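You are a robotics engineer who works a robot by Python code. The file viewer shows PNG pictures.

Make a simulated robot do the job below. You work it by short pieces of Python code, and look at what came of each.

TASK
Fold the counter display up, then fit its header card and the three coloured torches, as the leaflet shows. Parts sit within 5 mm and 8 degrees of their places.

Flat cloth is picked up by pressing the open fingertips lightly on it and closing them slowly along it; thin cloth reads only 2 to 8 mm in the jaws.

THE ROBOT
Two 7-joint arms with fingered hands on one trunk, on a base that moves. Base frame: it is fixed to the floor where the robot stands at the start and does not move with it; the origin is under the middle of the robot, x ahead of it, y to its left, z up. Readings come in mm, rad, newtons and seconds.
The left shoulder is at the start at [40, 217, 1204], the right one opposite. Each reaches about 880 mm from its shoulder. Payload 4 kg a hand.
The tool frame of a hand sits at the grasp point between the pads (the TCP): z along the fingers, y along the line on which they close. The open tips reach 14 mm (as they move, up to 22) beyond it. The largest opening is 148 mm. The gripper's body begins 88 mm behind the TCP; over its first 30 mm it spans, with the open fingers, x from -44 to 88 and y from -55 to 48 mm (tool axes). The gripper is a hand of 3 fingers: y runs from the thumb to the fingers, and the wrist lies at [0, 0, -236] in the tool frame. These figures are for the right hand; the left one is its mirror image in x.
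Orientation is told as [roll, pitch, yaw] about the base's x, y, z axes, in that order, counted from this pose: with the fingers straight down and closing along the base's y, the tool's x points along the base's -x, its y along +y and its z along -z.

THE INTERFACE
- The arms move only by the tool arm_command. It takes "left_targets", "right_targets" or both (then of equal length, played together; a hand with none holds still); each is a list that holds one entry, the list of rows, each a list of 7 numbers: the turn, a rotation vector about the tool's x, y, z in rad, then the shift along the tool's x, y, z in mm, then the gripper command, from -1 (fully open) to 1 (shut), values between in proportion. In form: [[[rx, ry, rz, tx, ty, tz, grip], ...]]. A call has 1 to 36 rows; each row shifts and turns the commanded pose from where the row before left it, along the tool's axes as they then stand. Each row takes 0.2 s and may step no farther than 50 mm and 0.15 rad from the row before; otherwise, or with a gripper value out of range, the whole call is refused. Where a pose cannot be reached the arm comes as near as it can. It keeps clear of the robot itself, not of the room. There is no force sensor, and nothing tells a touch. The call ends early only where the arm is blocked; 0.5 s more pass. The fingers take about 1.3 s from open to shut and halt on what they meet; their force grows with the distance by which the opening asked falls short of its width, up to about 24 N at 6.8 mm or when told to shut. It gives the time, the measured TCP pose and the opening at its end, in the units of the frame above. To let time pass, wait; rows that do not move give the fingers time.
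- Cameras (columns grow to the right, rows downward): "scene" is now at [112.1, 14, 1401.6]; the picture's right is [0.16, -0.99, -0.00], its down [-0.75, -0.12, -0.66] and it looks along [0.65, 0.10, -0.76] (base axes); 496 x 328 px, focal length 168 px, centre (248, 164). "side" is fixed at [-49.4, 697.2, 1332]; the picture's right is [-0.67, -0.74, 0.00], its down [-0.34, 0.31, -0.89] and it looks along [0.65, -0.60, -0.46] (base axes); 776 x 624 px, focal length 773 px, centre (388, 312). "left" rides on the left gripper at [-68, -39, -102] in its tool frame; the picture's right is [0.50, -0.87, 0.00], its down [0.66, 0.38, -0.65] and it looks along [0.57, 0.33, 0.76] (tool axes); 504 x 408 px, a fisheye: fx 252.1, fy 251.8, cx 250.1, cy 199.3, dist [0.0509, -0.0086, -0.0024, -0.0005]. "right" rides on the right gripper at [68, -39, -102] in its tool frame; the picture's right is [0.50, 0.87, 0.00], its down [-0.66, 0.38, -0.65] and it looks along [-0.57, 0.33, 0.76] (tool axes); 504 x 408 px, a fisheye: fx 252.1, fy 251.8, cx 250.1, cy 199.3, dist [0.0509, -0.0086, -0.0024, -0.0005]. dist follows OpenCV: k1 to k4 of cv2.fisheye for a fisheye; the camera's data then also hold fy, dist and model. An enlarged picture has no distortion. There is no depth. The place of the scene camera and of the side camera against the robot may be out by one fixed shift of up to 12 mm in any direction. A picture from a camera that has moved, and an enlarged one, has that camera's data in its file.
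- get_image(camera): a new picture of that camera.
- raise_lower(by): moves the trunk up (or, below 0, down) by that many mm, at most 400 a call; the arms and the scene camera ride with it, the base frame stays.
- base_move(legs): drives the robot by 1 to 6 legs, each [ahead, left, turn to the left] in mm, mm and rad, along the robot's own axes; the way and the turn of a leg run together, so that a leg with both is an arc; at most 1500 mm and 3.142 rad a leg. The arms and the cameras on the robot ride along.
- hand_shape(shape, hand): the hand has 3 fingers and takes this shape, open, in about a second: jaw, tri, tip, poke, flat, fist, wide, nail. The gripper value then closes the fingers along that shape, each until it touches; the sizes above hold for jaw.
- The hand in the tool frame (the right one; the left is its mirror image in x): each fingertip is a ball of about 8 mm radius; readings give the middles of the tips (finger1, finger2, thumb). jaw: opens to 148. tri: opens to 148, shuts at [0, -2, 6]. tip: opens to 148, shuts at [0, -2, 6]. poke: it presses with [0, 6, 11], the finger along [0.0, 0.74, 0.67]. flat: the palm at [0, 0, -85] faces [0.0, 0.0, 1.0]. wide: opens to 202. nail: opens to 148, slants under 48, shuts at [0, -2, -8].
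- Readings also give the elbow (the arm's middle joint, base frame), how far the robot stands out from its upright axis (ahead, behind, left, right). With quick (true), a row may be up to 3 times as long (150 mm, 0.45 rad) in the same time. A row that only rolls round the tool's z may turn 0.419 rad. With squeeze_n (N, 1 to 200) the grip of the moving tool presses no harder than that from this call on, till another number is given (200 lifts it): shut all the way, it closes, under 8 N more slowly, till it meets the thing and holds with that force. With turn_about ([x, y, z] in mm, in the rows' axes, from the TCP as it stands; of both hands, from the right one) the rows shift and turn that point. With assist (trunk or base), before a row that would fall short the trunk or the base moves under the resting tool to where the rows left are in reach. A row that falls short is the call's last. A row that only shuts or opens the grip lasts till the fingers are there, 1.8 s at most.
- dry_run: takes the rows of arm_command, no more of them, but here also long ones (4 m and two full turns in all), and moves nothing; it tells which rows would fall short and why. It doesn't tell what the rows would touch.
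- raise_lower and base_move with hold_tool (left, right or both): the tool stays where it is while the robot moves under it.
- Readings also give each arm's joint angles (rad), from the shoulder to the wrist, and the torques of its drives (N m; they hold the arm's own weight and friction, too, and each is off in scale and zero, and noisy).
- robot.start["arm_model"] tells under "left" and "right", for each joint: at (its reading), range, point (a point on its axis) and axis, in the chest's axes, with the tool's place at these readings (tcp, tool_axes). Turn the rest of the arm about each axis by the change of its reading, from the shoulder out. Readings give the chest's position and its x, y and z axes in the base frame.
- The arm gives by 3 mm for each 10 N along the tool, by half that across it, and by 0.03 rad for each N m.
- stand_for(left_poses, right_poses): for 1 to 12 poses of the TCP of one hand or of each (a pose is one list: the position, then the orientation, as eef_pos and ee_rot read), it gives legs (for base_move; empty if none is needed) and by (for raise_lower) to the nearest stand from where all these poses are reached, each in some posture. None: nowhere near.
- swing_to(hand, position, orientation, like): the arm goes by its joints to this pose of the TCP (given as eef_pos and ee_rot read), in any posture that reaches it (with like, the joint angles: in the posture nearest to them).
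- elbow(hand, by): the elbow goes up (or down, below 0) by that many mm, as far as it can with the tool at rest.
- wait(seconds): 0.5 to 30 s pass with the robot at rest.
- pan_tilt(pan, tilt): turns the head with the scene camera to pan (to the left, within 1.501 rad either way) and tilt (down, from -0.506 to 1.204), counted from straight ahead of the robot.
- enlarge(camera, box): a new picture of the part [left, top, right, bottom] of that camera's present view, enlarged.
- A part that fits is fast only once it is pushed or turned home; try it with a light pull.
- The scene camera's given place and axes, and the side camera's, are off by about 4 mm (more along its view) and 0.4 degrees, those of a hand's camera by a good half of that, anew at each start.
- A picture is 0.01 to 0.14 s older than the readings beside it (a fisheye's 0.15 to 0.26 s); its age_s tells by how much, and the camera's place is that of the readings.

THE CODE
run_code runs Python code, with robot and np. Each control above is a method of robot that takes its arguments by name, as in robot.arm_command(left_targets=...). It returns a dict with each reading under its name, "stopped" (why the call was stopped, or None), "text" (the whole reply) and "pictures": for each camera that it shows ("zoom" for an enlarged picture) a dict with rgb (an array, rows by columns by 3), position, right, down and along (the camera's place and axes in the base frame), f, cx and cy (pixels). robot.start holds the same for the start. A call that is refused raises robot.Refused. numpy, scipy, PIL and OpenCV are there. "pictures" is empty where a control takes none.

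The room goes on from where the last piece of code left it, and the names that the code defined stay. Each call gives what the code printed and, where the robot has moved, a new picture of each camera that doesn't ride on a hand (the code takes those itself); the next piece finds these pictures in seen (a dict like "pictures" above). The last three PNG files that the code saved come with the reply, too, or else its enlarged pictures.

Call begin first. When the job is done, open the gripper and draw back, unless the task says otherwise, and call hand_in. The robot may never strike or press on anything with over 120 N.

Request:
begin()

```text
The code runs in /workdir/runs/start0.
time: 0.0
left_eef_pos: [579.9, 273.7, 1096.1]
left_ee_rot: [0.001, 0.0, 0.001]
left_opening: 147.8
left_shape: jaw
left_fingertips: [[-70.7, 41.1, 5.9], [71.2, 40.5, 5.9], [-0.2, -82.0, 5.8]]
left_joint angles: [1.92, 0.648, -1.777, 1.297, -1.986, 2.03, -1.616]
left_joint torques: [18.44, -1.8, 7.22, -0.92, -0.17, -0.12, -0.02]
left_elbow: [332.0, 413.2, 1302.4]
right_eef_pos: [337.9, -179.1, 1161.6]
right_ee_rot: [0.003, 0.0, -0.001]
right_opening: 147.9
right_shape: jaw
right_fingertips: [[71.2, 41.4, 4.5], [-70.3, 40.4, 5.9], [-0.3, -82.4, 6.7]]
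right_joint angles: [1.861, 0.731, -1.182, 2.203, -1.951, 2.414, 2.255]
right_joint torques: [12.92, -3.03, 5.1, -1.54, 0.12, 0.01, -0.05]
right_elbow: [315.7, -439.8, 1297.9]
trunk travel left (down, up): [-375.0, 131.0]
robot x, y, heading: [-1.2, -2.5, -0.002]
stands out: [673.0, 276.0, 487.0, 513.0]
chest position: [4.8, 1.0, 1204.4]
chest axes: [[1.0, 0.0, -0.0046], [0.0, 1.0, -0.0001], [0.0046, 0.0001, 1.0]]
head pan, tilt: [0.161, 0.852]
at 0 s; pictures: scene, side
```

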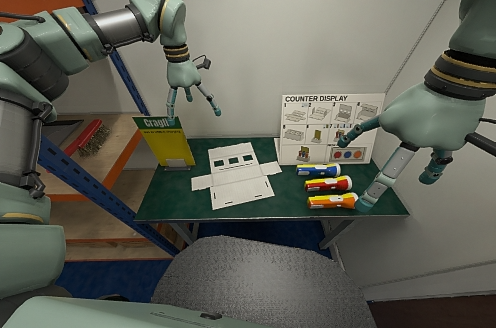

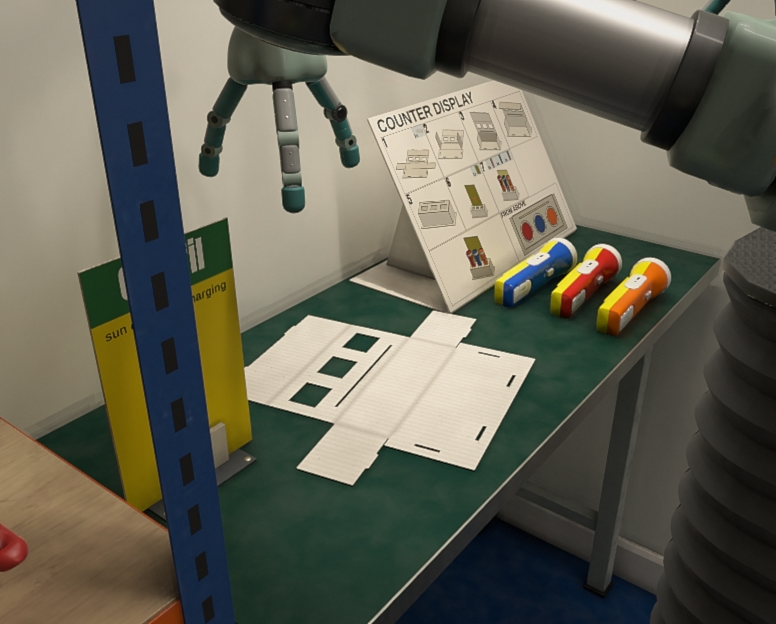

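```python
from PIL import Image
import json
print(robot.start.keys())
print({k:(v if k!='rgb' else v.shape) for k,v in robot.start['pictures']['scene'].items()})
print(robot.start['arm_model'])
r=robot.enlarge(camera='scene',box=[272,88,392,172])
Image.fromarray(r['pictures']['zoom']['rgb']).save('a.png')
r=robot.enlarge(camera='side',box=[360,70,590,320])
Image.fromarray(r['pictures']['zoom']['rgb']).save('b.png')
r=robot.enlarge(camera='scene',box=[180,132,295,218])
Image.fromarray(r['pictures']['zoom']['rgb']).save('c.png')
print(r['pictures']['zoom']['rgb'].shape)
```

```text
dict_keys(['stopped', 'text', 'time', 'left_eef_pos', 'left_ee_rot', 'left_opening', 'left_shape', 'left_fingertips', 'left_joint angles', 'left_joint torques', 'left_elbow', 'right_eef_pos', 'right_ee_rot', 'right_opening', 'right_shape', 'right_fingertips', 'right_joint angles', 'right_joint torques', 'right_elbow', 'trunk travel left (down, up)', 'robot x, y, heading', 'stands out', 'chest position', 'chest axes', 'head pan, tilt', 'pictures', 'arm_model'])
{'position': array([ 112.1,   14. , 1401.6]), 'right': array([ 1.592e-01, -9.872e-01, -6.000e-04]), 'down': array([-0.7458, -0.1199, -0.6553]), 'along': array([ 0.6468,  0.1048, -0.7554]), 'f': 168.0, 'cx': 248.0, 'cy': 164.0, 'age_s': 0.033, 'rgb': (328, 496, 3)}
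{'left': {'at': [1.92073, 0.64752, -1.77605, 1.29643, -1.98636, 2.02929, -1.61687], 'range': [[-1.15192, 2.96706], [-0.40143, 2.56563], [-2.56563, 2.56563], [0.03491, 2.51327], [-2.86234, 2.86234], [-2.86234, 2.86234], [-3.00197, 3.00197]], 'point': [[34.5, 146.2, 1.0], [34.5, 216.4, 1.0], [116.5, 282.5, 31.4], [326.5, 413.2, 102.6], [414.5, 384.7, 118.3], [566.3, 273.6, 135.0], [566.8, 273.6, 80.0]], 'axis': [[0.0, -1.0, -0.0001], [-0.347, -0.0001, 0.9378], [-0.748, -0.6031, -0.2769], [0.2245, 0.1627, -0.9608], [-0.8038, 0.5883, -0.0882], [-0.0441, 0.8649, 0.5], [-0.0082, -0.0002, 1.0]], 'slides': [False, False, False, False, False, False, False], 'tcp': [568.3, 273.7, -100.7], 'tool_axes': [[-1.0, -0.0001, -0.0082], [-0.0001, 1.0, 0.0002], [0.0082, 0.0002, -1.0]]}, 'right': {'at': [1.86122, 0.73182, -1.18089, 2.20191, -1.95093, 2.41431, 2.25444], 'range': [[-1.15192, 2.96706], [-0.40143, 2.56563], [-2.56563, 2.56563], [0.03491, 2.51327], [-2.86234, 2.86234], [-2.86234, 2.86234], [-3.00197, 3.00197]], 'point': [[34.5, -146.6, 1.0], [34.5, -216.7, 1.0], [112.5, -289.9, 24.7], [309.0, -440.1, 96.3], [331.9, -359.7, 138.8], [325.9, -180.3, 197.6], [326.3, -180.2, 142.6]], 'axis': [[0.0, -1.0, -0.0001], [0.2908, 0.0001, -0.9568], [0.7119, -0.6682, 0.2163], [-0.512, -0.2829, 0.8111], [-0.0318, 0.9498, 0.3113], [-0.5417, 0.6733, -0.5031], [0.0075, 0.0016, -1.0]], 'slides': [False, False, False, False, False, False, False], 'tcp': [327.7, -179.9, -38.0], 'tool_axes': [[-1.0, 0.0022, -0.0075], [0.0021, 1.0, 0.0016], [0.0075, 0.0016, -1.0]]}}
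(328, 496, 3)
at 0 s; pictures: a.png, b.png, c.png
```

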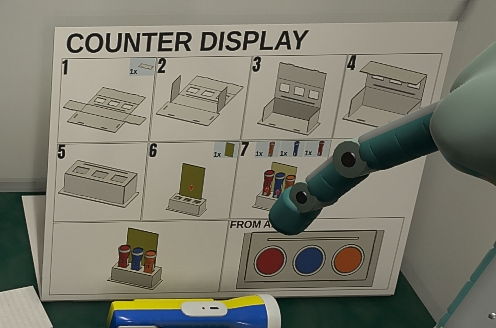

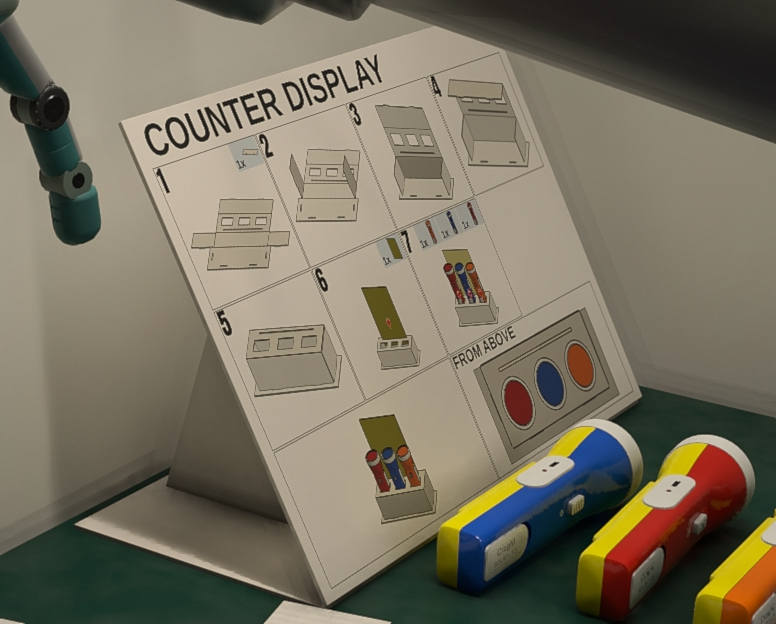

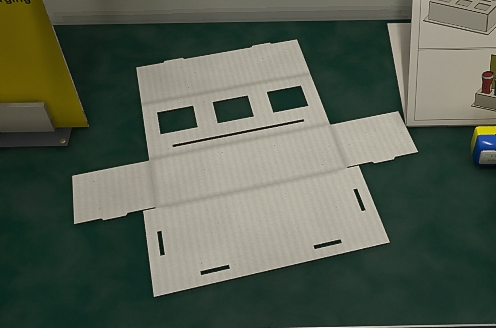

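```python
def zoom(cam,box,name=None):
    r=robot.enlarge(camera=cam,box=box)
    p=r['pictures']['zoom']
    if name: Image.fromarray(p['rgb']).save(name)
    return p
def grid(ims,nc,name,scale=1):
    h,w=ims[0].shape[:2]
    nr=(len(ims)+nc-1)//nc
    G=np.zeros((nr*h,nc*w,3),np.uint8)
    for i,im in enumerate(ims):
        G[(i//nc)*h:(i//nc)*h+im.shape[0],(i%nc)*w:(i%nc)*w+im.shape[1]]=im[:h,:w]
    im=Image.fromarray(G)
    if scale!=1: im=im.resize((int(im.width*scale),int(im.height*scale)),Image.LANCZOS)
    im.save(name)
a=zoom('side',[380,110,480,190]); b=zoom('side',[450,85,550,165]); c=zoom('side',[410,170,510,250]); d=zoom('side',[470,150,570,230])
grid([a['rgb'],b['rgb']],2,'a.png')
grid([c['rgb'],d['rgb']],2,'b.png')
e=zoom('side',[230,290,550,500],'c.png')
```

```text
at 0 s; pictures: a.png, b.png, c.png
```

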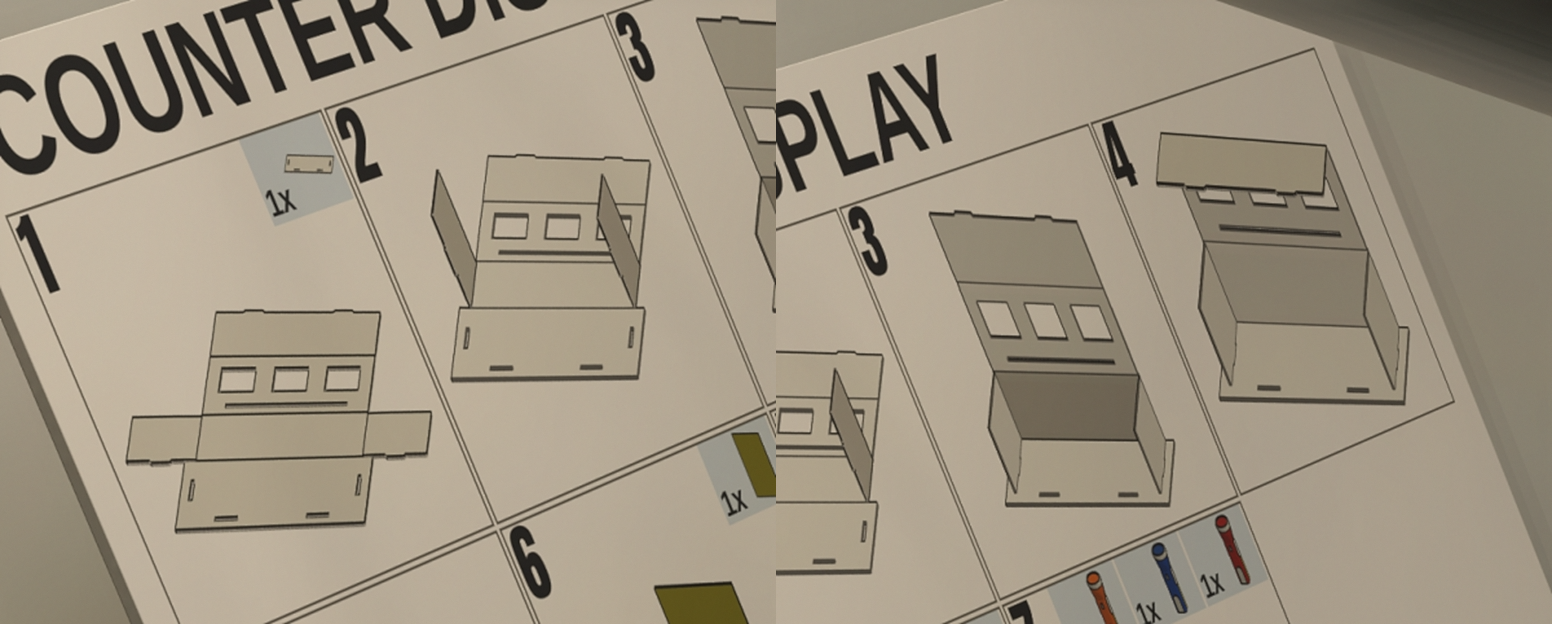

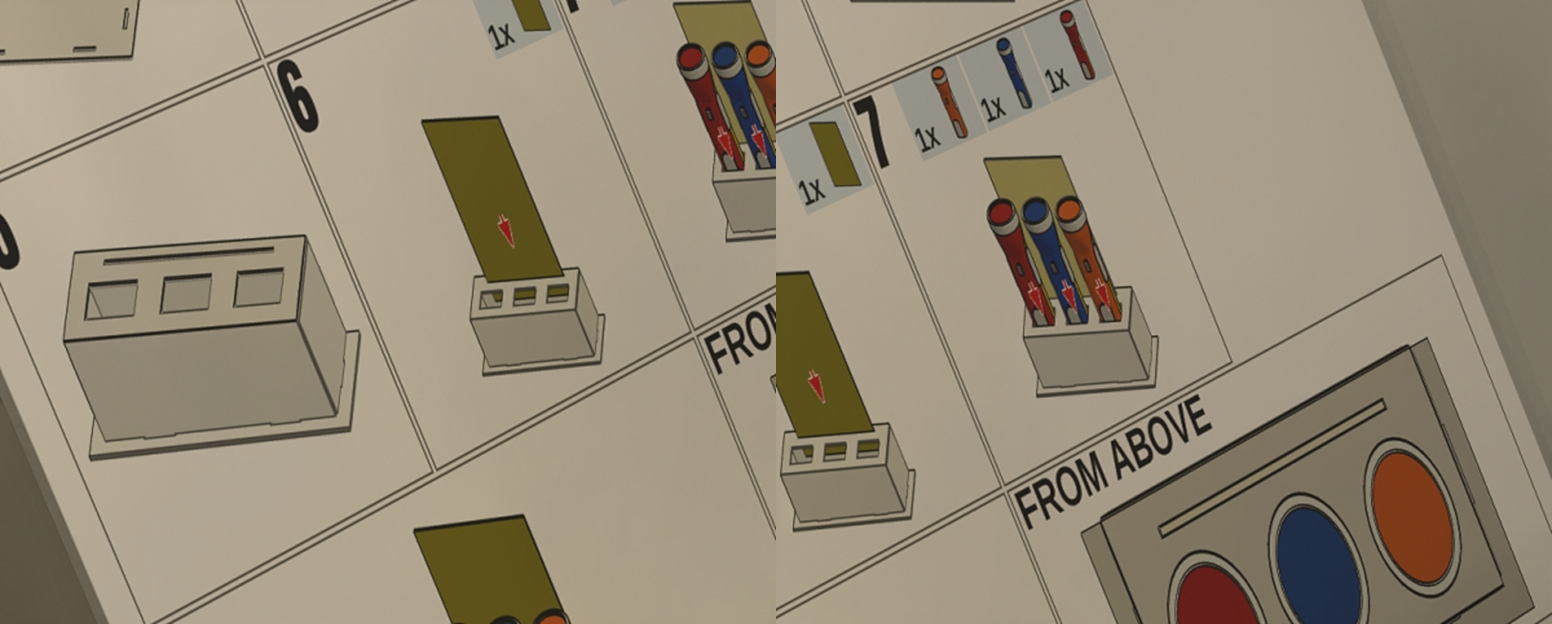

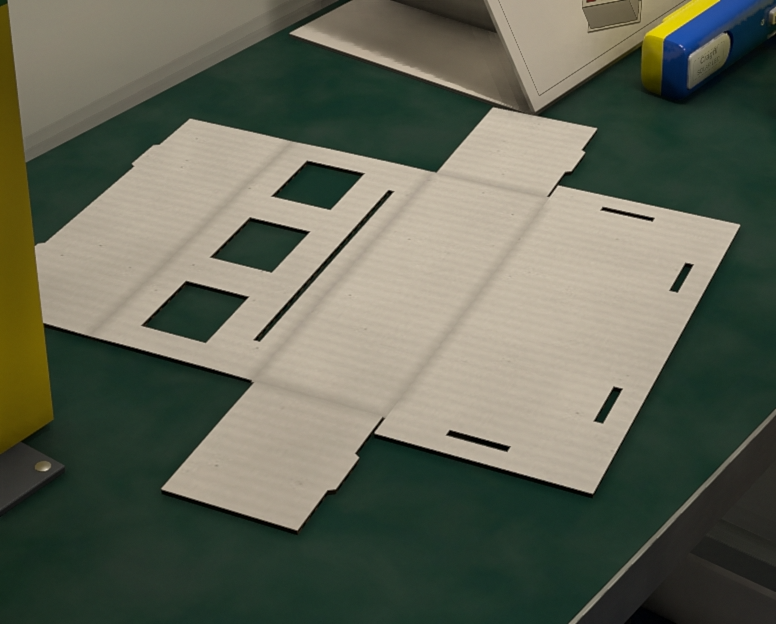

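```python
import time, cv2
from scipy.spatial.transform import Rotation as Rot
def ray(p,u,v):
    if p.get('model') and 'fish' in str(p.get('model')):
        K=np.array([[p['f'],0,p['cx']],[0,p['fy'],p['cy']],[0,0,1.]])
        xy=cv2.fisheye.undistortPoints(np.array([[[u,v]]],float),K,np.array(p['dist'],float))[0,0]
    else:
        xy=[(u-p['cx'])/p['f'],(v-p['cy'])/p.get('fy',p['f'])]
    d=xy[0]*np.array(p['right'])+xy[1]*np.array(p['down'])+np.array(p['along'])
    return np.array(p['position'],float),d/np.linalg.norm(d)
def proj(p,X):
    X=np.atleast_2d(np.array(X,float))-p['position']
    c=np.stack([X@p['right'],X@p['down'],X@p['along']],1)
    if p.get('model') and 'fish' in str(p.get('model')):
        r=np.hypot(c[:,0],c[:,1]); th=np.arctan2(r,c[:,2]); k=p['dist']
        td=th*(1+k[0]*th**2+k[1]*th**4+k[2]*th**6+k[3]*th**8)
        return np.stack([p['cx']+p['f']*td*c[:,0]/r,p['cy']+p['fy']*td*c[:,1]/r],1)
    return np.stack([p['cx']+p['f']*c[:,0]/c[:,2],p['cy']+p.get('fy',p['f'])*c[:,1]/c[:,2]],1)
def tri(obs):
    A=np.zeros((3,3));b=np.zeros(3);rs=[]
    for p,u,v in obs:
        o,d=ray(p,u,v);M=np.eye(3)-np.outer(d,d);A+=M;b+=M@o;rs.append((o,M))
    X=np.linalg.solve(A,b)
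    return X,[round(float(np.linalg.norm(M@(X-o))),1) for o,M in rs]
def onz(p,u,v,z):
    o,d=ray(p,u,v);return o+d*(z-o[2])/d[2]
np.set_printoptions(precision=1,suppress=True,linewidth=160)
s1=zoom('scene',[180,132,295,218]); s2=e
print({k:v for k,v in s1.items() if k!='rgb'})
pairs={'baseFL':((154,296),(594,492)),'baseFR':((389,242),(740,225)),'wingL_f':((75,223),(297,530)),'wingL_b':((72,175),(162,489)),'wingR_f':((417,152),(597,129)),'wingR_b':((398,112),(493,108)),'frontR':((297,40),(191,119)),'bwL':((149,161),(253,380)),'bwR':((329,124),(437,172))}
for k,(a,b) in pairs.items():
    print(k,*tri([(s1,*a),(s2,*b)]))
l=robot.get_image(camera='left')['pictures']['left']; r_=robot.get_image(camera='right')['pictures']['right']
print({k:v for k,v in l.items() if k!='rgb'})
Image.fromarray(l['rgb']).save('a.png');Image.fromarray(r_['rgb']).save('b.png')
```

```text
{'position': array([ 112.1,   14. , 1401.6]), 'right': array([ 0.2, -1. , -0. ]), 'down': array([-0.7, -0.1, -0.7]), 'along': array([ 0.6,  0.1, -0.8]), 'f': 640.6, 'cx': 288.0, 'cy': 122.0, 'age_s': 0.033}
baseFL [371.8 191.2 804.5] [3.1, 3.1]
baseFR [470.1 -36.5 804.7] [3.3, 3.3]
wingL_f [441.7 301.8 802.3] [2.6, 2.6]
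wingL_b [501.9 328.7 803.3] [2.7, 2.7]
wingR_f [596.8 -62.1 804.9] [3.2, 3.2]
wingR_b [658.5 -36.9 803.9] [2.7, 2.7]
frontR [771.6 107.8 803.6] [2.4, 2.4]
bwL [537.1 248.  802.8] [1.5, 1.5]
bwR [622.7  45.6 805.8] [3.3, 3.3]
{'position': array([ 647.3,  235.2, 1197.5]), 'right': array([-0.5, -0.9,  0. ]), 'down': array([-0.7,  0.4,  0.7]), 'along': array([-0.6,  0.3, -0.8]), 'f': 252.1, 'cx': 250.1, 'cy': 199.3, 'fy': 251.8, 'dist': array([ 0.1, -0. , -0. , -0. ]), 'model': 'fisheye', 'age_s': 0.178}
at 0 s; pictures: a.png, b.png
```

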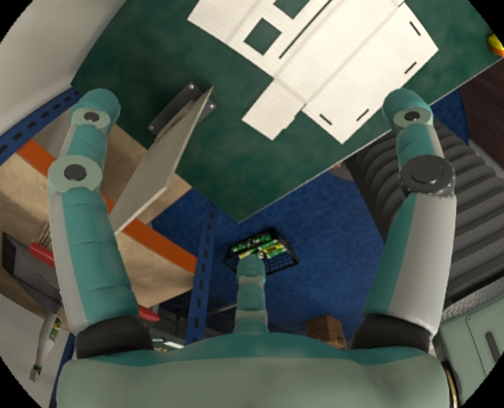

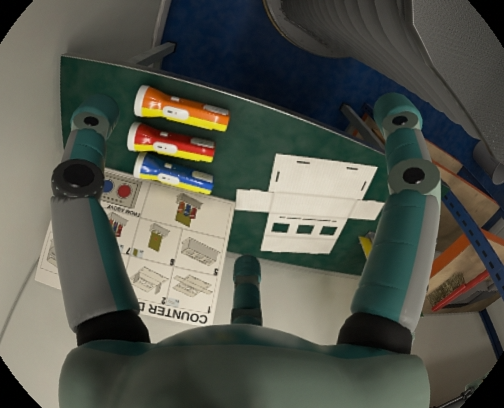

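```python
zl=zoom('left',[180,0,450,160],'a.png'); zr=zoom('right',[225,140,395,270],'b.png')
zt=zoom('right',[110,70,250,210],'c.png')
np.set_printoptions(precision=3,suppress=True,linewidth=160)
print({k:v for k,v in zl.items() if k!='rgb'})
print({k:v for k,v in zr.items() if k!='rgb'})
print(zl['rgb'].shape)
```

```text
{'position': array([ 647.3,  235.2, 1197.5]), 'right': array([-0.499, -0.867,  0.001]), 'down': array([-0.655,  0.378,  0.655]), 'along': array([-0.568,  0.326, -0.756]), 'f': 304.0, 'cx': 106.6, 'cy': 474.4, 'age_s': 0.178}
{'position': array([ 269.2, -219.9, 1263.7]), 'right': array([-0.497,  0.868,  0.002]), 'down': array([0.658, 0.375, 0.653]), 'along': array([ 0.566,  0.326, -0.757]), 'f': 668.0, 'cx': 68.1, 'cy': 233.9, 'age_s': 0.23}
(504, 504, 3)
at 0 s; pictures: a.png, b.png, c.png
```

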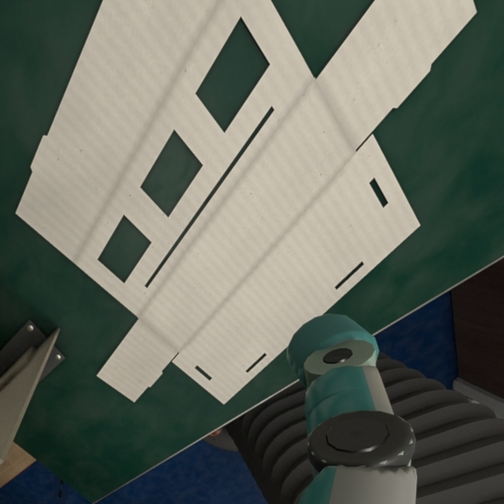

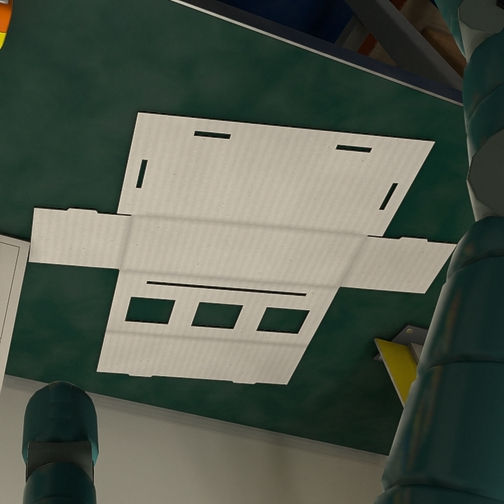

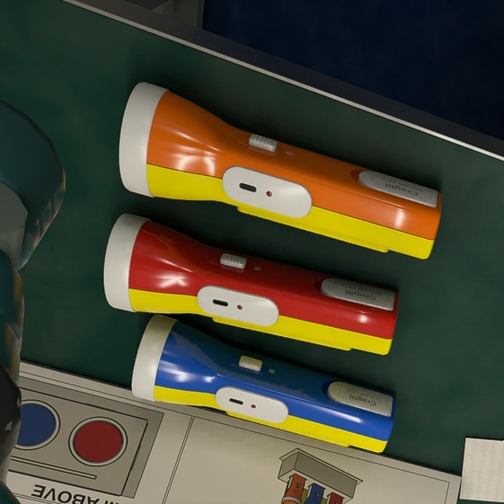

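```python
np.set_printoptions(precision=1,suppress=True,linewidth=160)
P={'baseFL':((226,404),(435,142)),'baseFR':((420,225),(138,112)),'wingL_f':((135,402.5),(454,243)),'wingL_b':((96.5,376),(424.5,293)),'frontL':((16,213),(288,384.5)),'bwL':((138,317),(339,287)),'bwR':((316,79),(119,269))}
for k,(a,b) in P.items():
    o=[(zl,*a),(zr,*b)]
    print(k,*tri(o))
    if k in pairs: print('   all',*tri(o+[(s1,*pairs[k][0]),(s2,*pairs[k][1])]))
def ortho(p,org,ex,ey,xr,yr,res=0.5):
    # picture: cols along ex, rows along -ey
    xs=np.arange(xr[0],xr[1],res);ys=np.arange(yr[1],yr[0],-res)
    XX,YY=np.meshgrid(xs,ys)
    Pw=np.array(org)+XX.reshape(-1,1)*np.array(ex)+YY.reshape(-1,1)*np.array(ey)
    uv=proj(p,Pw).reshape(XX.shape+(2,)).astype(np.float32)
    return cv2.remap(p['rgb'],uv[...,0]-0.5,uv[...,1]-0.5,cv2.INTER_CUBIC)
def rule(im,xr,yr,res,step=20):
    im=im.copy()
    for x in np.arange(np.ceil(xr[0]/step)*step,xr[1],step):
        c=int(round((x-xr[0])/res)); 
        im[:,c:c+1]=(im[:,c:c+1]*0.6+np.array([255,0,0])*0.4).astype(np.uint8)
        cv2.putText(im,str(int(x)),(c+1,10),0,0.35,(255,255,0),1)
    for y in np.arange(np.ceil(yr[0]/step)*step,yr[1],step):
        c=int(round((yr[1]-y)/res))
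        im[c:c+1]=(im[c:c+1]*0.6+np.array([255,0,0])*0.4).astype(np.uint8)
        cv2.putText(im,str(int(y)),(1,c-2),0,0.35,(255,255,0),1)
    return im
```

```text
baseFL [380.1 190.8 801.2] [0.2, 0.2]
   all [376.8 190.4 800.2] [2.0, 3.6, 3.1, 5.9]
baseFR [478.8 -35.3 798.6] [0.3, 0.3]
   all [475.8 -37.5 799.7] [3.8, 2.6, 1.6, 6.8]
wingL_f [447.8 302.  797.7] [2.6, 2.6]
   all [446.  301.6 798.2] [2.1, 3.9, 3.2, 4.4]
wingL_b [508.4 330.3 797.6] [1.6, 1.6]
   all [506.6 329.  799.1] [2.3, 2.5, 3.0, 4.7]
frontL [691.3 313.9 796.7] [0.4, 0.4]
bwL [545.3 249.8 796.7] [0.8, 0.8]
   all [542.9 248.2 798.2] [3.0, 2.0, 2.5, 4.6]
bwR [632.4  45.6 797.6] [0.1, 0.1]
   all [629.7  44.2 800.1] [3.6, 0.7, 3.0, 6.2]
at 0 s; pictures: none, as the robot has not moved
```

```python
R0=np.diag([-1.,1,-1])
def rpy2R(a): return Rot.from_euler('xyz',a).as_matrix()@R0
def R2rpy(R): return Rot.from_matrix(R@R0).as_euler('xyz')
S=dict(robot.start)
GR={'left':-1.,'right':-1.}
def upd(r):
    for k,v in r.items():
        if k not in('pictures',): S[k]=v
    return r
def pose(h): return np.array(S[h+'_eef_pos'],float),rpy2R(S[h+'_ee_rot'])
def mkrows(p,R,wps,g0,step=30,astep=0.12):
    # wps: list of (pos,R,grip[,n])
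    rows=[];p=np.array(p,float)
    for w in wps:
        p1=np.array(w[0],float) if w[0] is not None else p; R1=w[1] if w[1] is not None else R
        g1=w[2] if len(w)>2 and w[2] is not None else g0
        rv=Rot.from_matrix(R.T@R1).as_rotvec()
        n=max(1,int(np.ceil(np.linalg.norm(p1-p)/step-1e-9)),int(np.ceil(np.linalg.norm(rv)/astep-1e-9)))
        if len(w)>3: n=max(n,w[3])
        dp=(p1-p)/n
        for i in range(n):
            rows.append([*map(float,rv/n),*map(float,R.T@dp),float(g0+(g1-g0)*(i+1)/n)])
            R=R@Rot.from_rotvec(rv/n).as_matrix();p=p+dp
        g0=g1
    return rows,p,R,g0
ang=np.arctan2(478.8-380.1,190.8+35.3);print(np.degrees(ang))
ex=np.array([np.cos(ang),np.sin(ang),0]);ey=np.array([-np.sin(ang),np.cos(ang),0]);ez=np.array([0,0,1.])
O=np.array([(380.1+478.8)/2,(190.8-35.3)/2,798])
xr=(-220,220);yr=(-20,360)
im=ortho(zr,O,-ey,ex,xr,yr,0.4)
Image.fromarray(rule(im,xr,yr,0.4)).save('a.png')
im=ortho(zl,O,-ey,ex,xr,yr,0.4)
Image.fromarray(rule(im,xr,yr,0.4)).save('b.png')
```

```text
23.582833647058308
at 0 s; pictures: a.png, b.png
```

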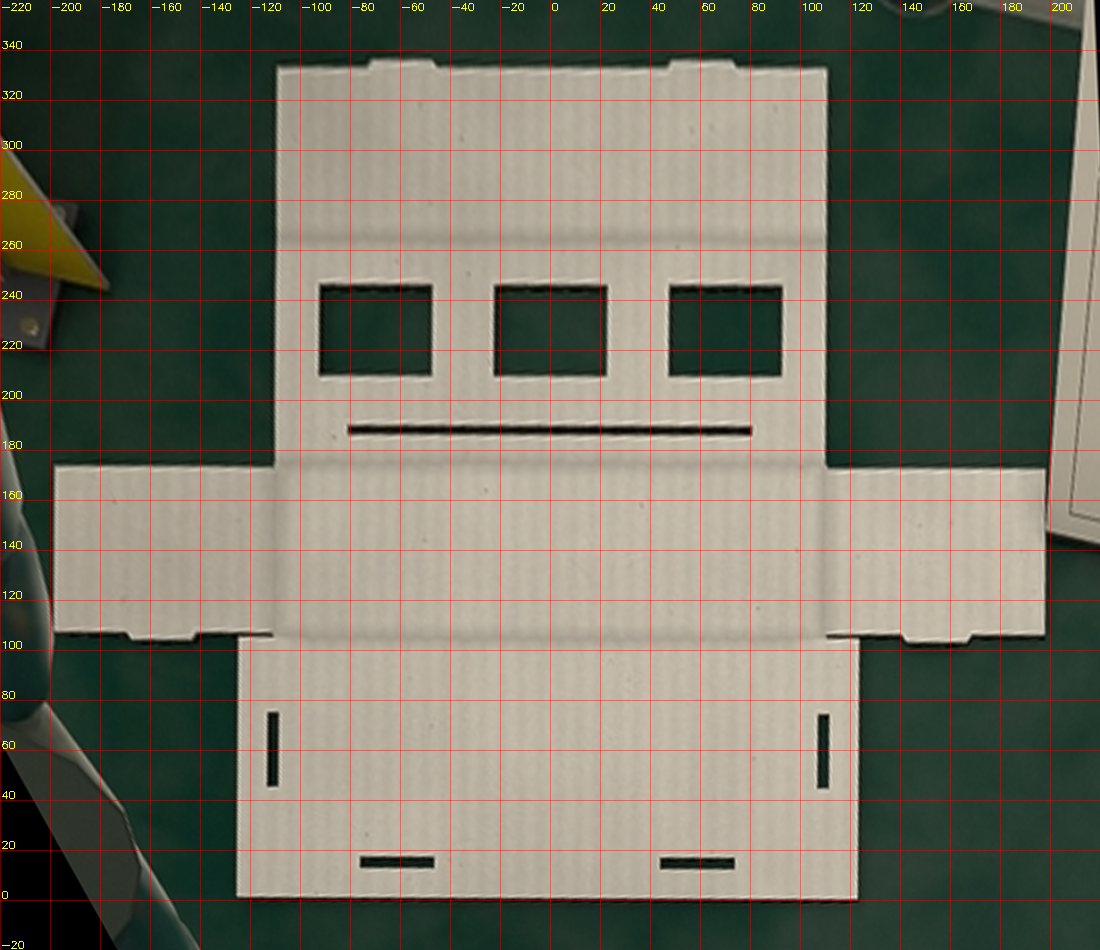

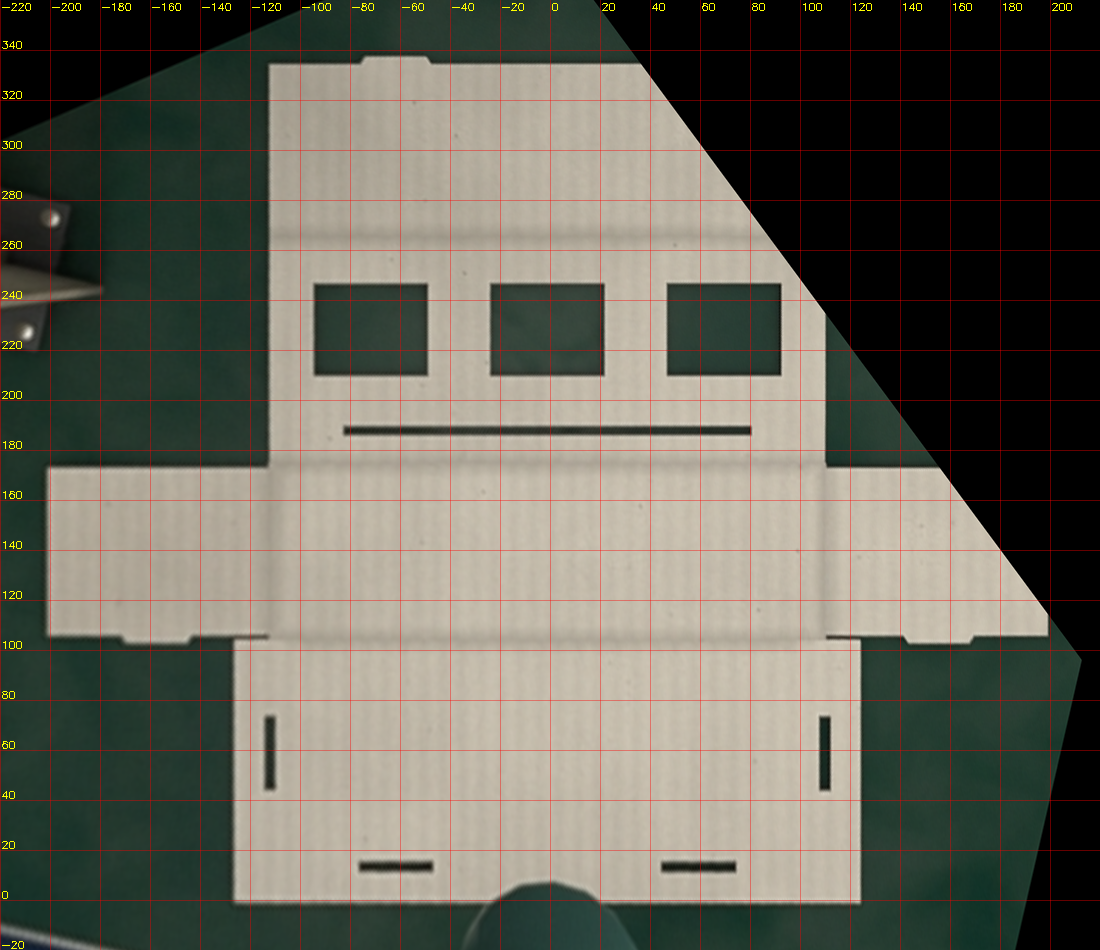

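```python
xr=(-600,600);yr=(250,900)
im=ortho(r_,[0,0,795],[0,-1,0],[1,0,0],xr,yr,1.0)
Image.fromarray(rule(im,xr,yr,1.0,50)).save('a.png')
def go(left=None,right=None,step=30,astep=0.12,verbose=True,**kw):
    rows={}
    for h,w in(('left',left),('right',right)):
        if w is None: continue
        p,R=pose(h)
        rr,pe,Re,g=mkrows(p,R,w,GR[h],step,astep);rows[h]=(rr,pe,Re,g)
    n=max(len(v[0]) for v in rows.values())
    for h,v in rows.items():
        while len(v[0])<n: v[0].append([0,0,0,0,0,0,v[3]])
    for i in range(0,n,36):
        r=upd(robot.arm_command(**{h+'_targets':[v[0][i:i+36]] for h,v in rows.items()},**kw))
        for h,v in rows.items(): GR[h]=v[0][min(n,i+36)-1][6]
        if r['stopped']: print('STOPPED',r['stopped']);break
    if verbose:
        for h,v in rows.items():
            p,R=pose(h)
            print(h,p,'err',p-v[1],'rot err deg',np.degrees(Rot.from_matrix(R@v[2].T).as_rotvec()),'open',S[h+'_opening'],'tips',S[h+'_fingertips'])
    return r
r=upd(robot.hand_shape(shape='nail',hand='left'));print(r['text'])
ims=[]
for g in(0.0,0.4,0.7,1.0):
    go(left=[(None,None,g)])
    ims.append(zoom('side',[200,60,380,230])['rgb'])
grid(ims,2,'b.png',0.8)
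```

```text
time: 0.9
left_eef_pos: [579.5, 273.6, 1095.7]
left_ee_rot: [0.001, 0.0, 0.001]
left_opening: 147.8
left_shape: nail
left_fingertips: [[-70.7, 41.1, 5.9], [71.2, 40.5, 5.9], [-0.2, -82.0, 5.8]]
left_joint angles: [1.92, 0.648, -1.777, 1.299, -1.986, 2.03, -1.616]
left_joint torques: [18.77, -2.4, 6.99, -1.11, -0.13, -0.02, -0.05]
left_elbow: [331.9, 414.2, 1304.3]
right_eef_pos: [338.4, -179.2, 1161.6]
right_ee_rot: [0.003, 0.0, -0.001]
right_opening: 147.9
right_shape: jaw
right_fingertips: [[71.2, 41.4, 4.5], [-70.3, 40.4, 5.9], [-0.3, -82.4, 6.7]]
right_joint angles: [1.862, 0.731, -1.183, 2.199, -1.951, 2.414, 2.251]
right_joint torques: [12.95, -2.79, 4.95, -1.74, 0.12, -0.02, -0.04]
right_elbow: [315.7, -439.8, 1297.9]
trunk travel left (down, up): [-375.0, 131.0]
robot x, y, heading: [-1.2, -2.5, -0.002]
stands out: [673.0, 276.0, 487.0, 513.0]
chest position: [4.8, 1.0, 1204.4]
chest axes: [[1.0, 0.0, -0.0046], [0.0, 1.0, -0.0001], [0.0046, 0.0001, 1.0]]
head pan, tilt: [0.161, 0.852]
left [ 575.9  273.5 1097.8] err [-3.6 -0.1  2.1] rot err deg [0. 0. 0.] open 73.1 tips [[-38.9, 22.5, 5.8], [38.6, 22.3, 6.1], [0.4, -45.4, 5.8]]
left [ 575.9  273.5 1097.9] err [0.  0.  0.1] rot err deg [0. 0. 0.] open 42.0 tips [[-26.2, 14.6, -7.7], [26.4, 14.4, -8.5], [0.0, -29.9, -8.4]]
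left [ 575.9  273.5 1097.9] err [0. 0. 0.] rot err deg [0. 0. 0.] open 21.6 tips [[-15.0, 9.3, -9.0], [16.4, 8.9, -7.2], [0.3, -19.4, -7.9]]
left [ 575.9  273.5 1097.9] err [0. 0. 0.] rot err deg [0. 0. 0.] open 0.1 tips [[-5.0, 3.3, -9.9], [4.6, 3.0, -7.8], [0.3, -5.5, -8.3]]
at 8 s; pictures: scene, side, a.png, b.png
```

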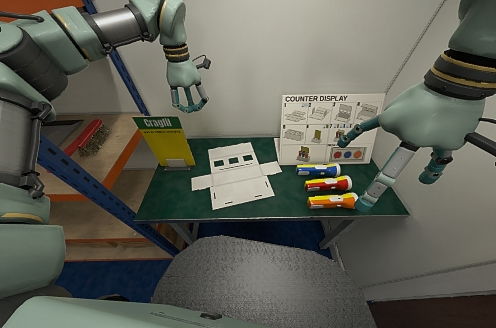

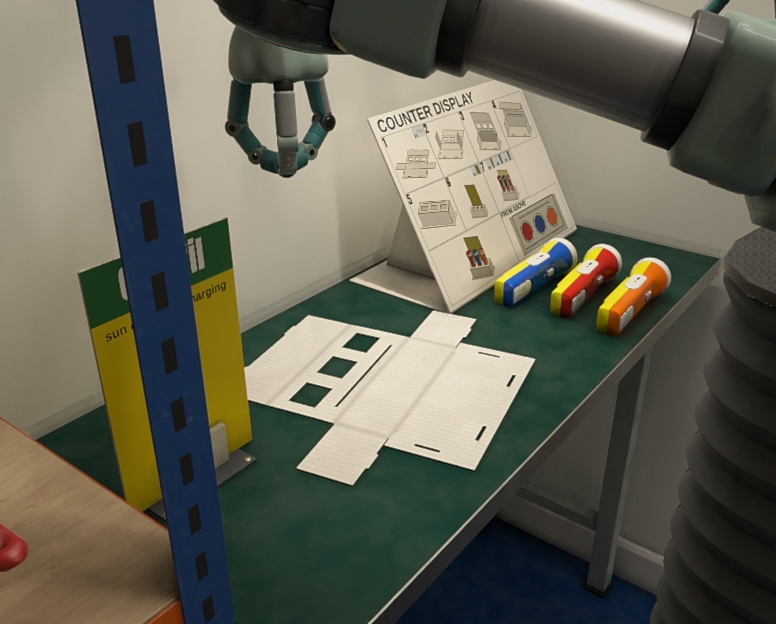

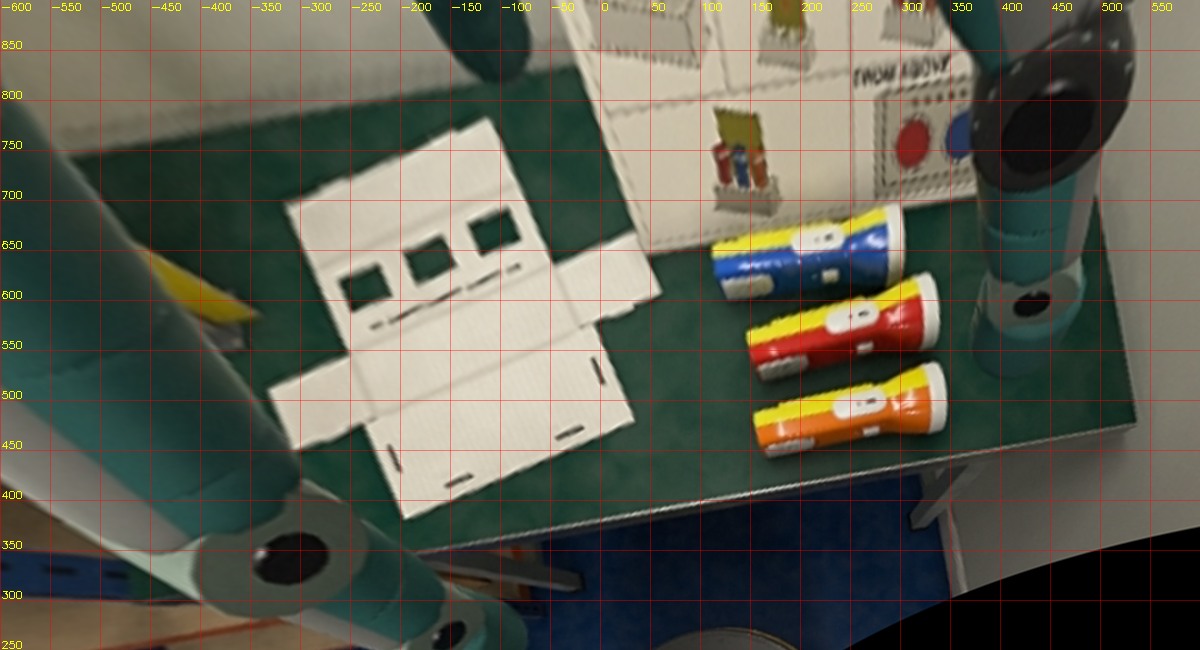

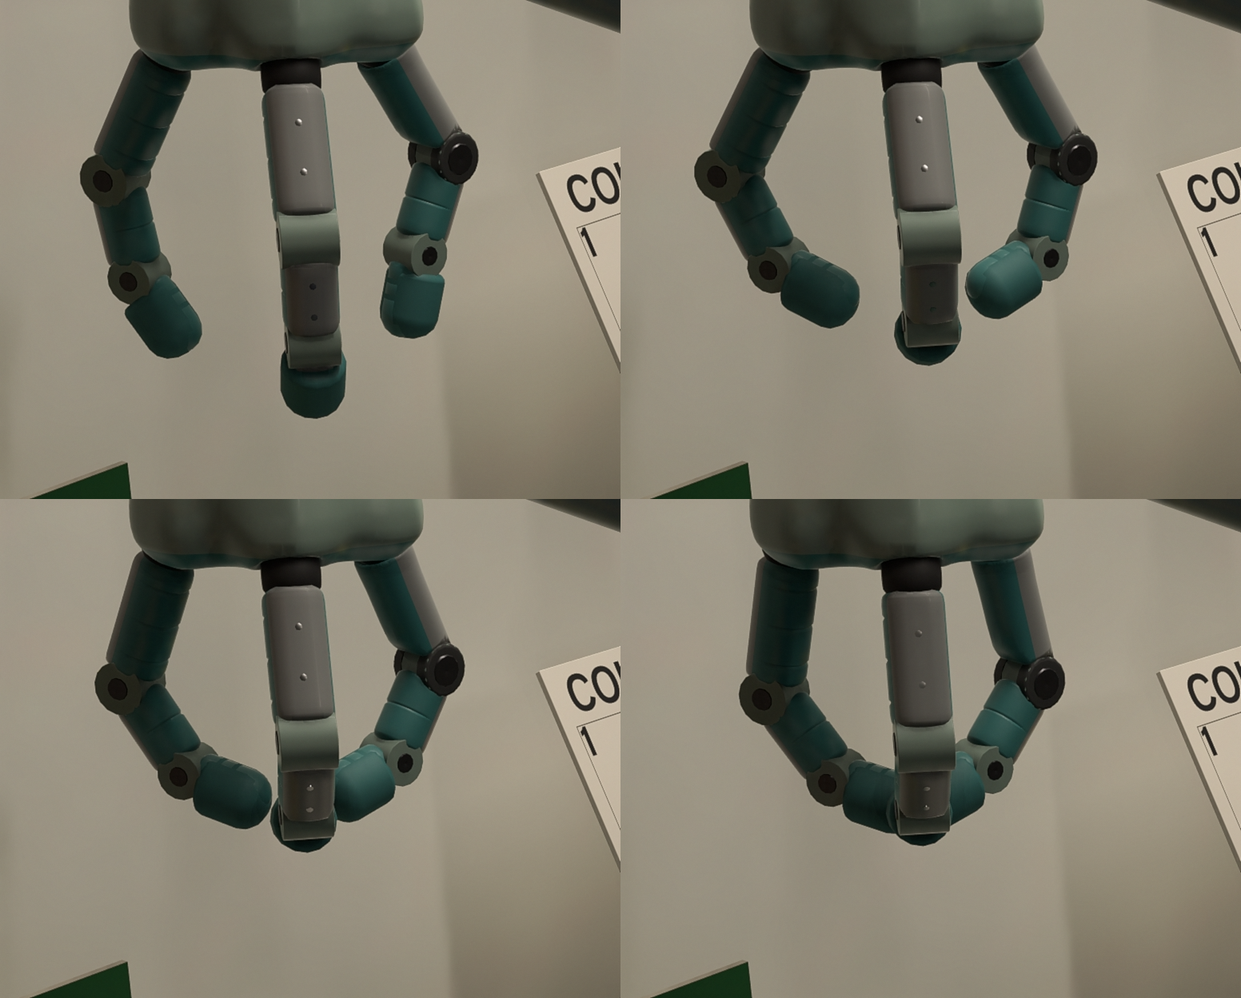

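```python
print(S['text'][:600])
r=upd(robot.pan_tilt(pan=0.8,tilt=0.6)); pl=r['pictures']['scene']
r=upd(robot.pan_tilt(pan=-0.6,tilt=0.6)); pr=r['pictures']['scene']
grid([pl['rgb'],pr['rgb']],2,'a.png',1.5)
r=upd(robot.pan_tilt(pan=0.25,tilt=0.85))
zc=zoom('left',[60,50,260,250],'b.png')
zs=zoom('side',[40,190,300,540],'c.png')
```

```text
time: 8.0
left_eef_pos: [575.9, 273.5, 1097.9]
left_ee_rot: [0.001, 0.0, 0.001]
left_opening: 0.1
left_shape: nail
left_fingertips: [[-5.0, 3.3, -9.9], [4.6, 3.0, -7.8], [0.3, -5.5, -8.3]]
left_joint angles: [1.923, 0.649, -1.777, 1.302, -1.986, 2.032, -1.614]
left_joint torques: [18.42, -1.83, 7.18, -0.85, -0.17, -0.13, -0.03]
left_elbow: [331.0, 414.5, 1306.7]
right_eef_pos: [338.3, -179.2, 1161.6]
right_ee_rot: [0.003, 0.0, -0.001]
right_opening: 147.9
right_shape: jaw
right_fingertips: [[71.2, 41.4, 4.5], [-70.3, 40.4, 5.9], [-0.3, -82.4, 6.7]]
right_joint angles: [1.862, 0.731, -1.183, 2.
Traceback (most recent call last):
  File "code8", line 3, in <module>
    r=upd(robot.pan_tilt(pan=0.8,tilt=0.6)); pl=r['pictures']['scene']
                                                ~~~~~~~~~~~~~^^^^^^^^^
KeyError: 'scene'
at 9 s; pictures: scene, side
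```

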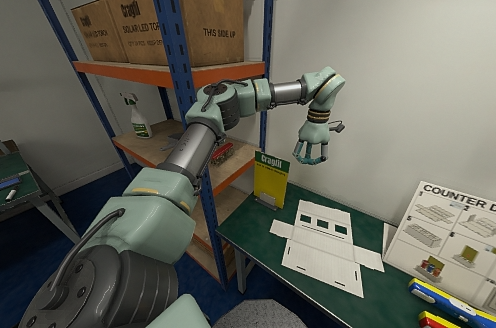

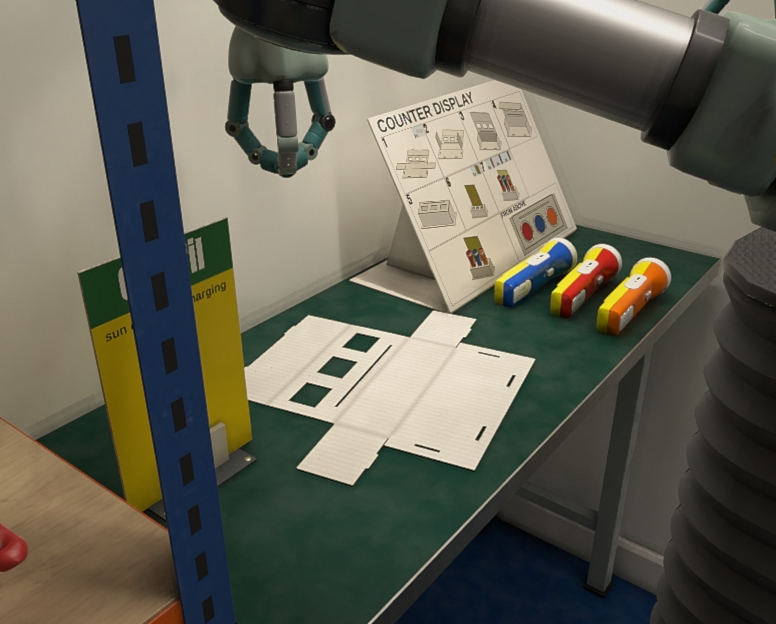

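```python
pl=seen['scene']; sd=seen['side']
def img(c): return robot.get_image(camera=c)['pictures'][c]
zp=zoom('scene',[140,0,320,300],'a.png')
zc1=zoom('scene',[235,135,315,220],'b.png')
upd(robot.pan_tilt(pan=-0.6,tilt=0.6)); pr=img('scene'); Image.fromarray(pr['rgb']).save('c.png')
r=upd(robot.pan_tilt(pan=0.25,tilt=0.85))
# post: intersect vertical planes
def azi(p,u,v):
    o,d=ray(p,u,v);return o[:2],d[:2]/np.linalg.norm(d[:2])
def x2(a,b):
    t=np.linalg.solve(np.stack([a[1],-b[1]],1),b[0]-a[0]);return a[0]+t[0]*a[1]
print(x2(azi(pl,165,5),azi(sd,116,5)))
print('card TL',tri([(pl,255,151),(sd,79,272)]),'TR',tri([(pl,290,162),(sd,229,218)]),'BR',tri([(pl,283,210),(sd,252,441)]))
```

```text
[306.3 537.6]
card TL (array([ 548.4,  495.2, 1066.5]), [0.4, 0.4]) TR (array([ 574. ,  338. , 1069.4]), [2.9, 2.9]) BR (array([577.9, 335.1, 799.2]), [2.1, 2.1])
at 13 s; pictures: scene, side, a.png, b.png, c.png
```

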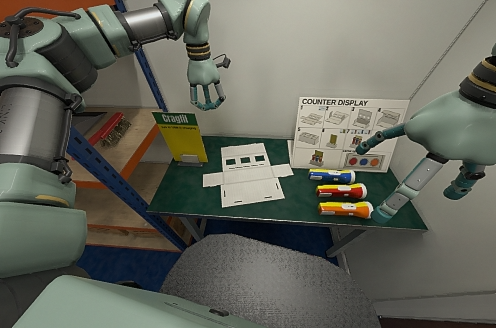

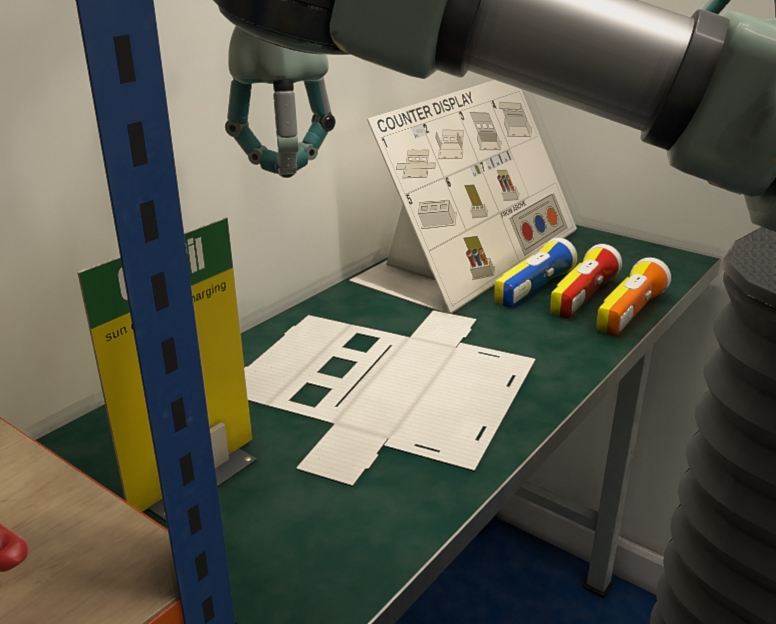

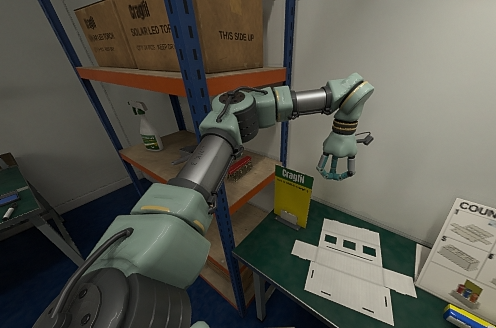

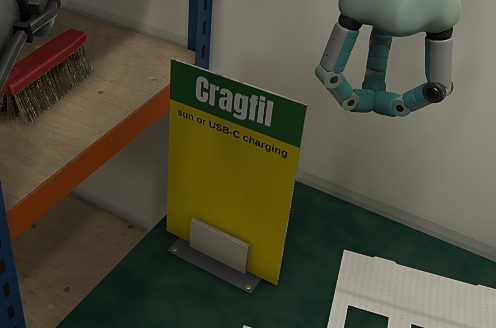

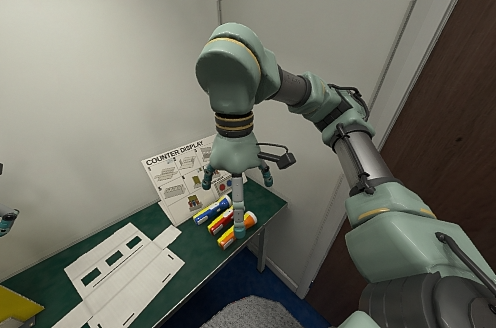

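```python
def st():
    for h in('left','right'):
        print(h,np.array(S[h+'_eef_pos']),np.degrees(S[h+'_ee_rot']),'elbow',S[h+'_elbow'],'q',S[h+'_joint angles'])
    print(S['robot x, y, heading'],S['stands out'],S['chest position'])
r=upd(robot.elbow(hand='left',by=100));print(r['stopped'])
r=upd(robot.elbow(hand='right',by=120));print(r['stopped'])
st()
p,R=pose('left')
rows,*_=mkrows(p,R,[([470,250,1000],R0)],1.0)
print(robot.dry_run(left_targets=[rows])['text'])
```

```text
None
None
left [ 575.5  273.7 1098.3] [0.1 0.  0.1] elbow [313.7, 360.6, 1402.0] q [2.271, 0.445, -2.553, 1.299, -1.192, 1.489, -1.607]
right [ 336.7 -179.8 1161.7] [ 0.2  0.1 -0.1] elbow [236.8, -443.3, 1409.0] q [2.416, 0.742, -1.906, 2.199, -1.466, 1.751, 2.346]
[-1.2, -2.5, -0.002] [671.0, 276.0, 437.0, 514.0] [4.4, -0.2, 1203.5]
every row is in reach
left fingertips at the last pose, as now bent (base frame): [[476.0, 253.0, 1009.0], [466.0, 253.0, 1008.0], [471.0, 244.0, 1009.0]]
at 16 s; pictures: scene, side
```

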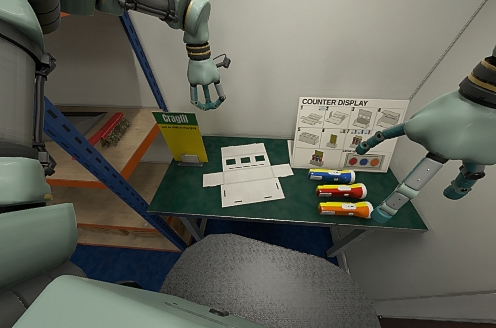

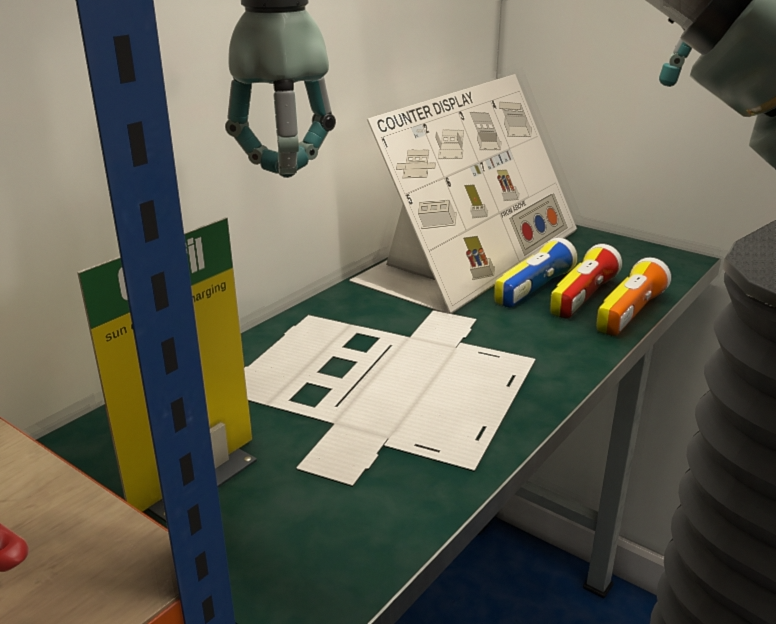

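```python
go(left=[([540,220,1080],R0)],right=[([420,-100,1100],R0)]);st()
go(left=[([500,200,1040],R0)],right=[([460,-40,1050],R0)]);st()
```

```text
left [ 542.2  220.3 1079.9] err [ 2.2  0.3 -0.1] rot err deg [0.1 0.  0.1] open 0.1 tips [[-5.0, 3.3, -9.9], [4.6, 3.0, -7.8], [0.3, -5.5, -8.3]]
right [ 419.9 -100.5 1101.2] err [-0.1 -0.5  1.2] rot err deg [ 0.1 -0.1 -0.1] open 147.9 tips [[71.2, 41.4, 4.5], [-70.3, 40.4, 5.9], [-0.3, -82.4, 6.7]]
left [ 542.2  220.3 1079.9] [0.1 0.  0.1] elbow [314.3, 373.4, 1391.2] q [2.234, 0.499, -2.347, 1.52, -1.374, 1.482, -1.312]
right [ 419.9 -100.5 1101.2] [ 0.1 -0.1 -0.1] elbow [320.7, -359.7, 1392.5] q [2.203, 0.473, -1.951, 1.962, -1.538, 1.574, 2.424]
[-1.2, -2.5, -0.002] [638.0, 276.0, 454.0, 428.0] [6.0, 0.9, 1202.7]
left [ 499.5  198.8 1040.8] err [-0.5 -1.2  0.8] rot err deg [0.1 0.  0.1] open 0.1 tips [[-5.0, 3.3, -9.9], [4.6, 3.0, -7.8], [0.3, -5.5, -8.3]]
right [ 459.8  -40.2 1050. ] err [-0.2 -0.2 -0. ] rot err deg [-0.1  0.  -0.1] open 147.9 tips [[71.2, 41.4, 4.5], [-70.3, 40.4, 5.9], [-0.3, -82.4, 6.7]]
left [ 499.5  198.8 1040.8] [0.1 0.  0.1] elbow [317.1, 396.4, 1364.5] q [2.154, 0.578, -2.222, 1.759, -1.541, 1.436, -1.042]
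right [ 459.8  -40.2 1050. ] [-0.1  0.  -0.1] elbow [362.2, -295.4, 1357.1] q [2.056, 0.288, -1.969, 1.773, -1.585, 1.496, 2.463]
[-1.2, -2.5, -0.002] [595.0, 276.0, 476.0, 359.0] [6.0, 1.2, 1202.7]
at 20 s; pictures: scene, side
```

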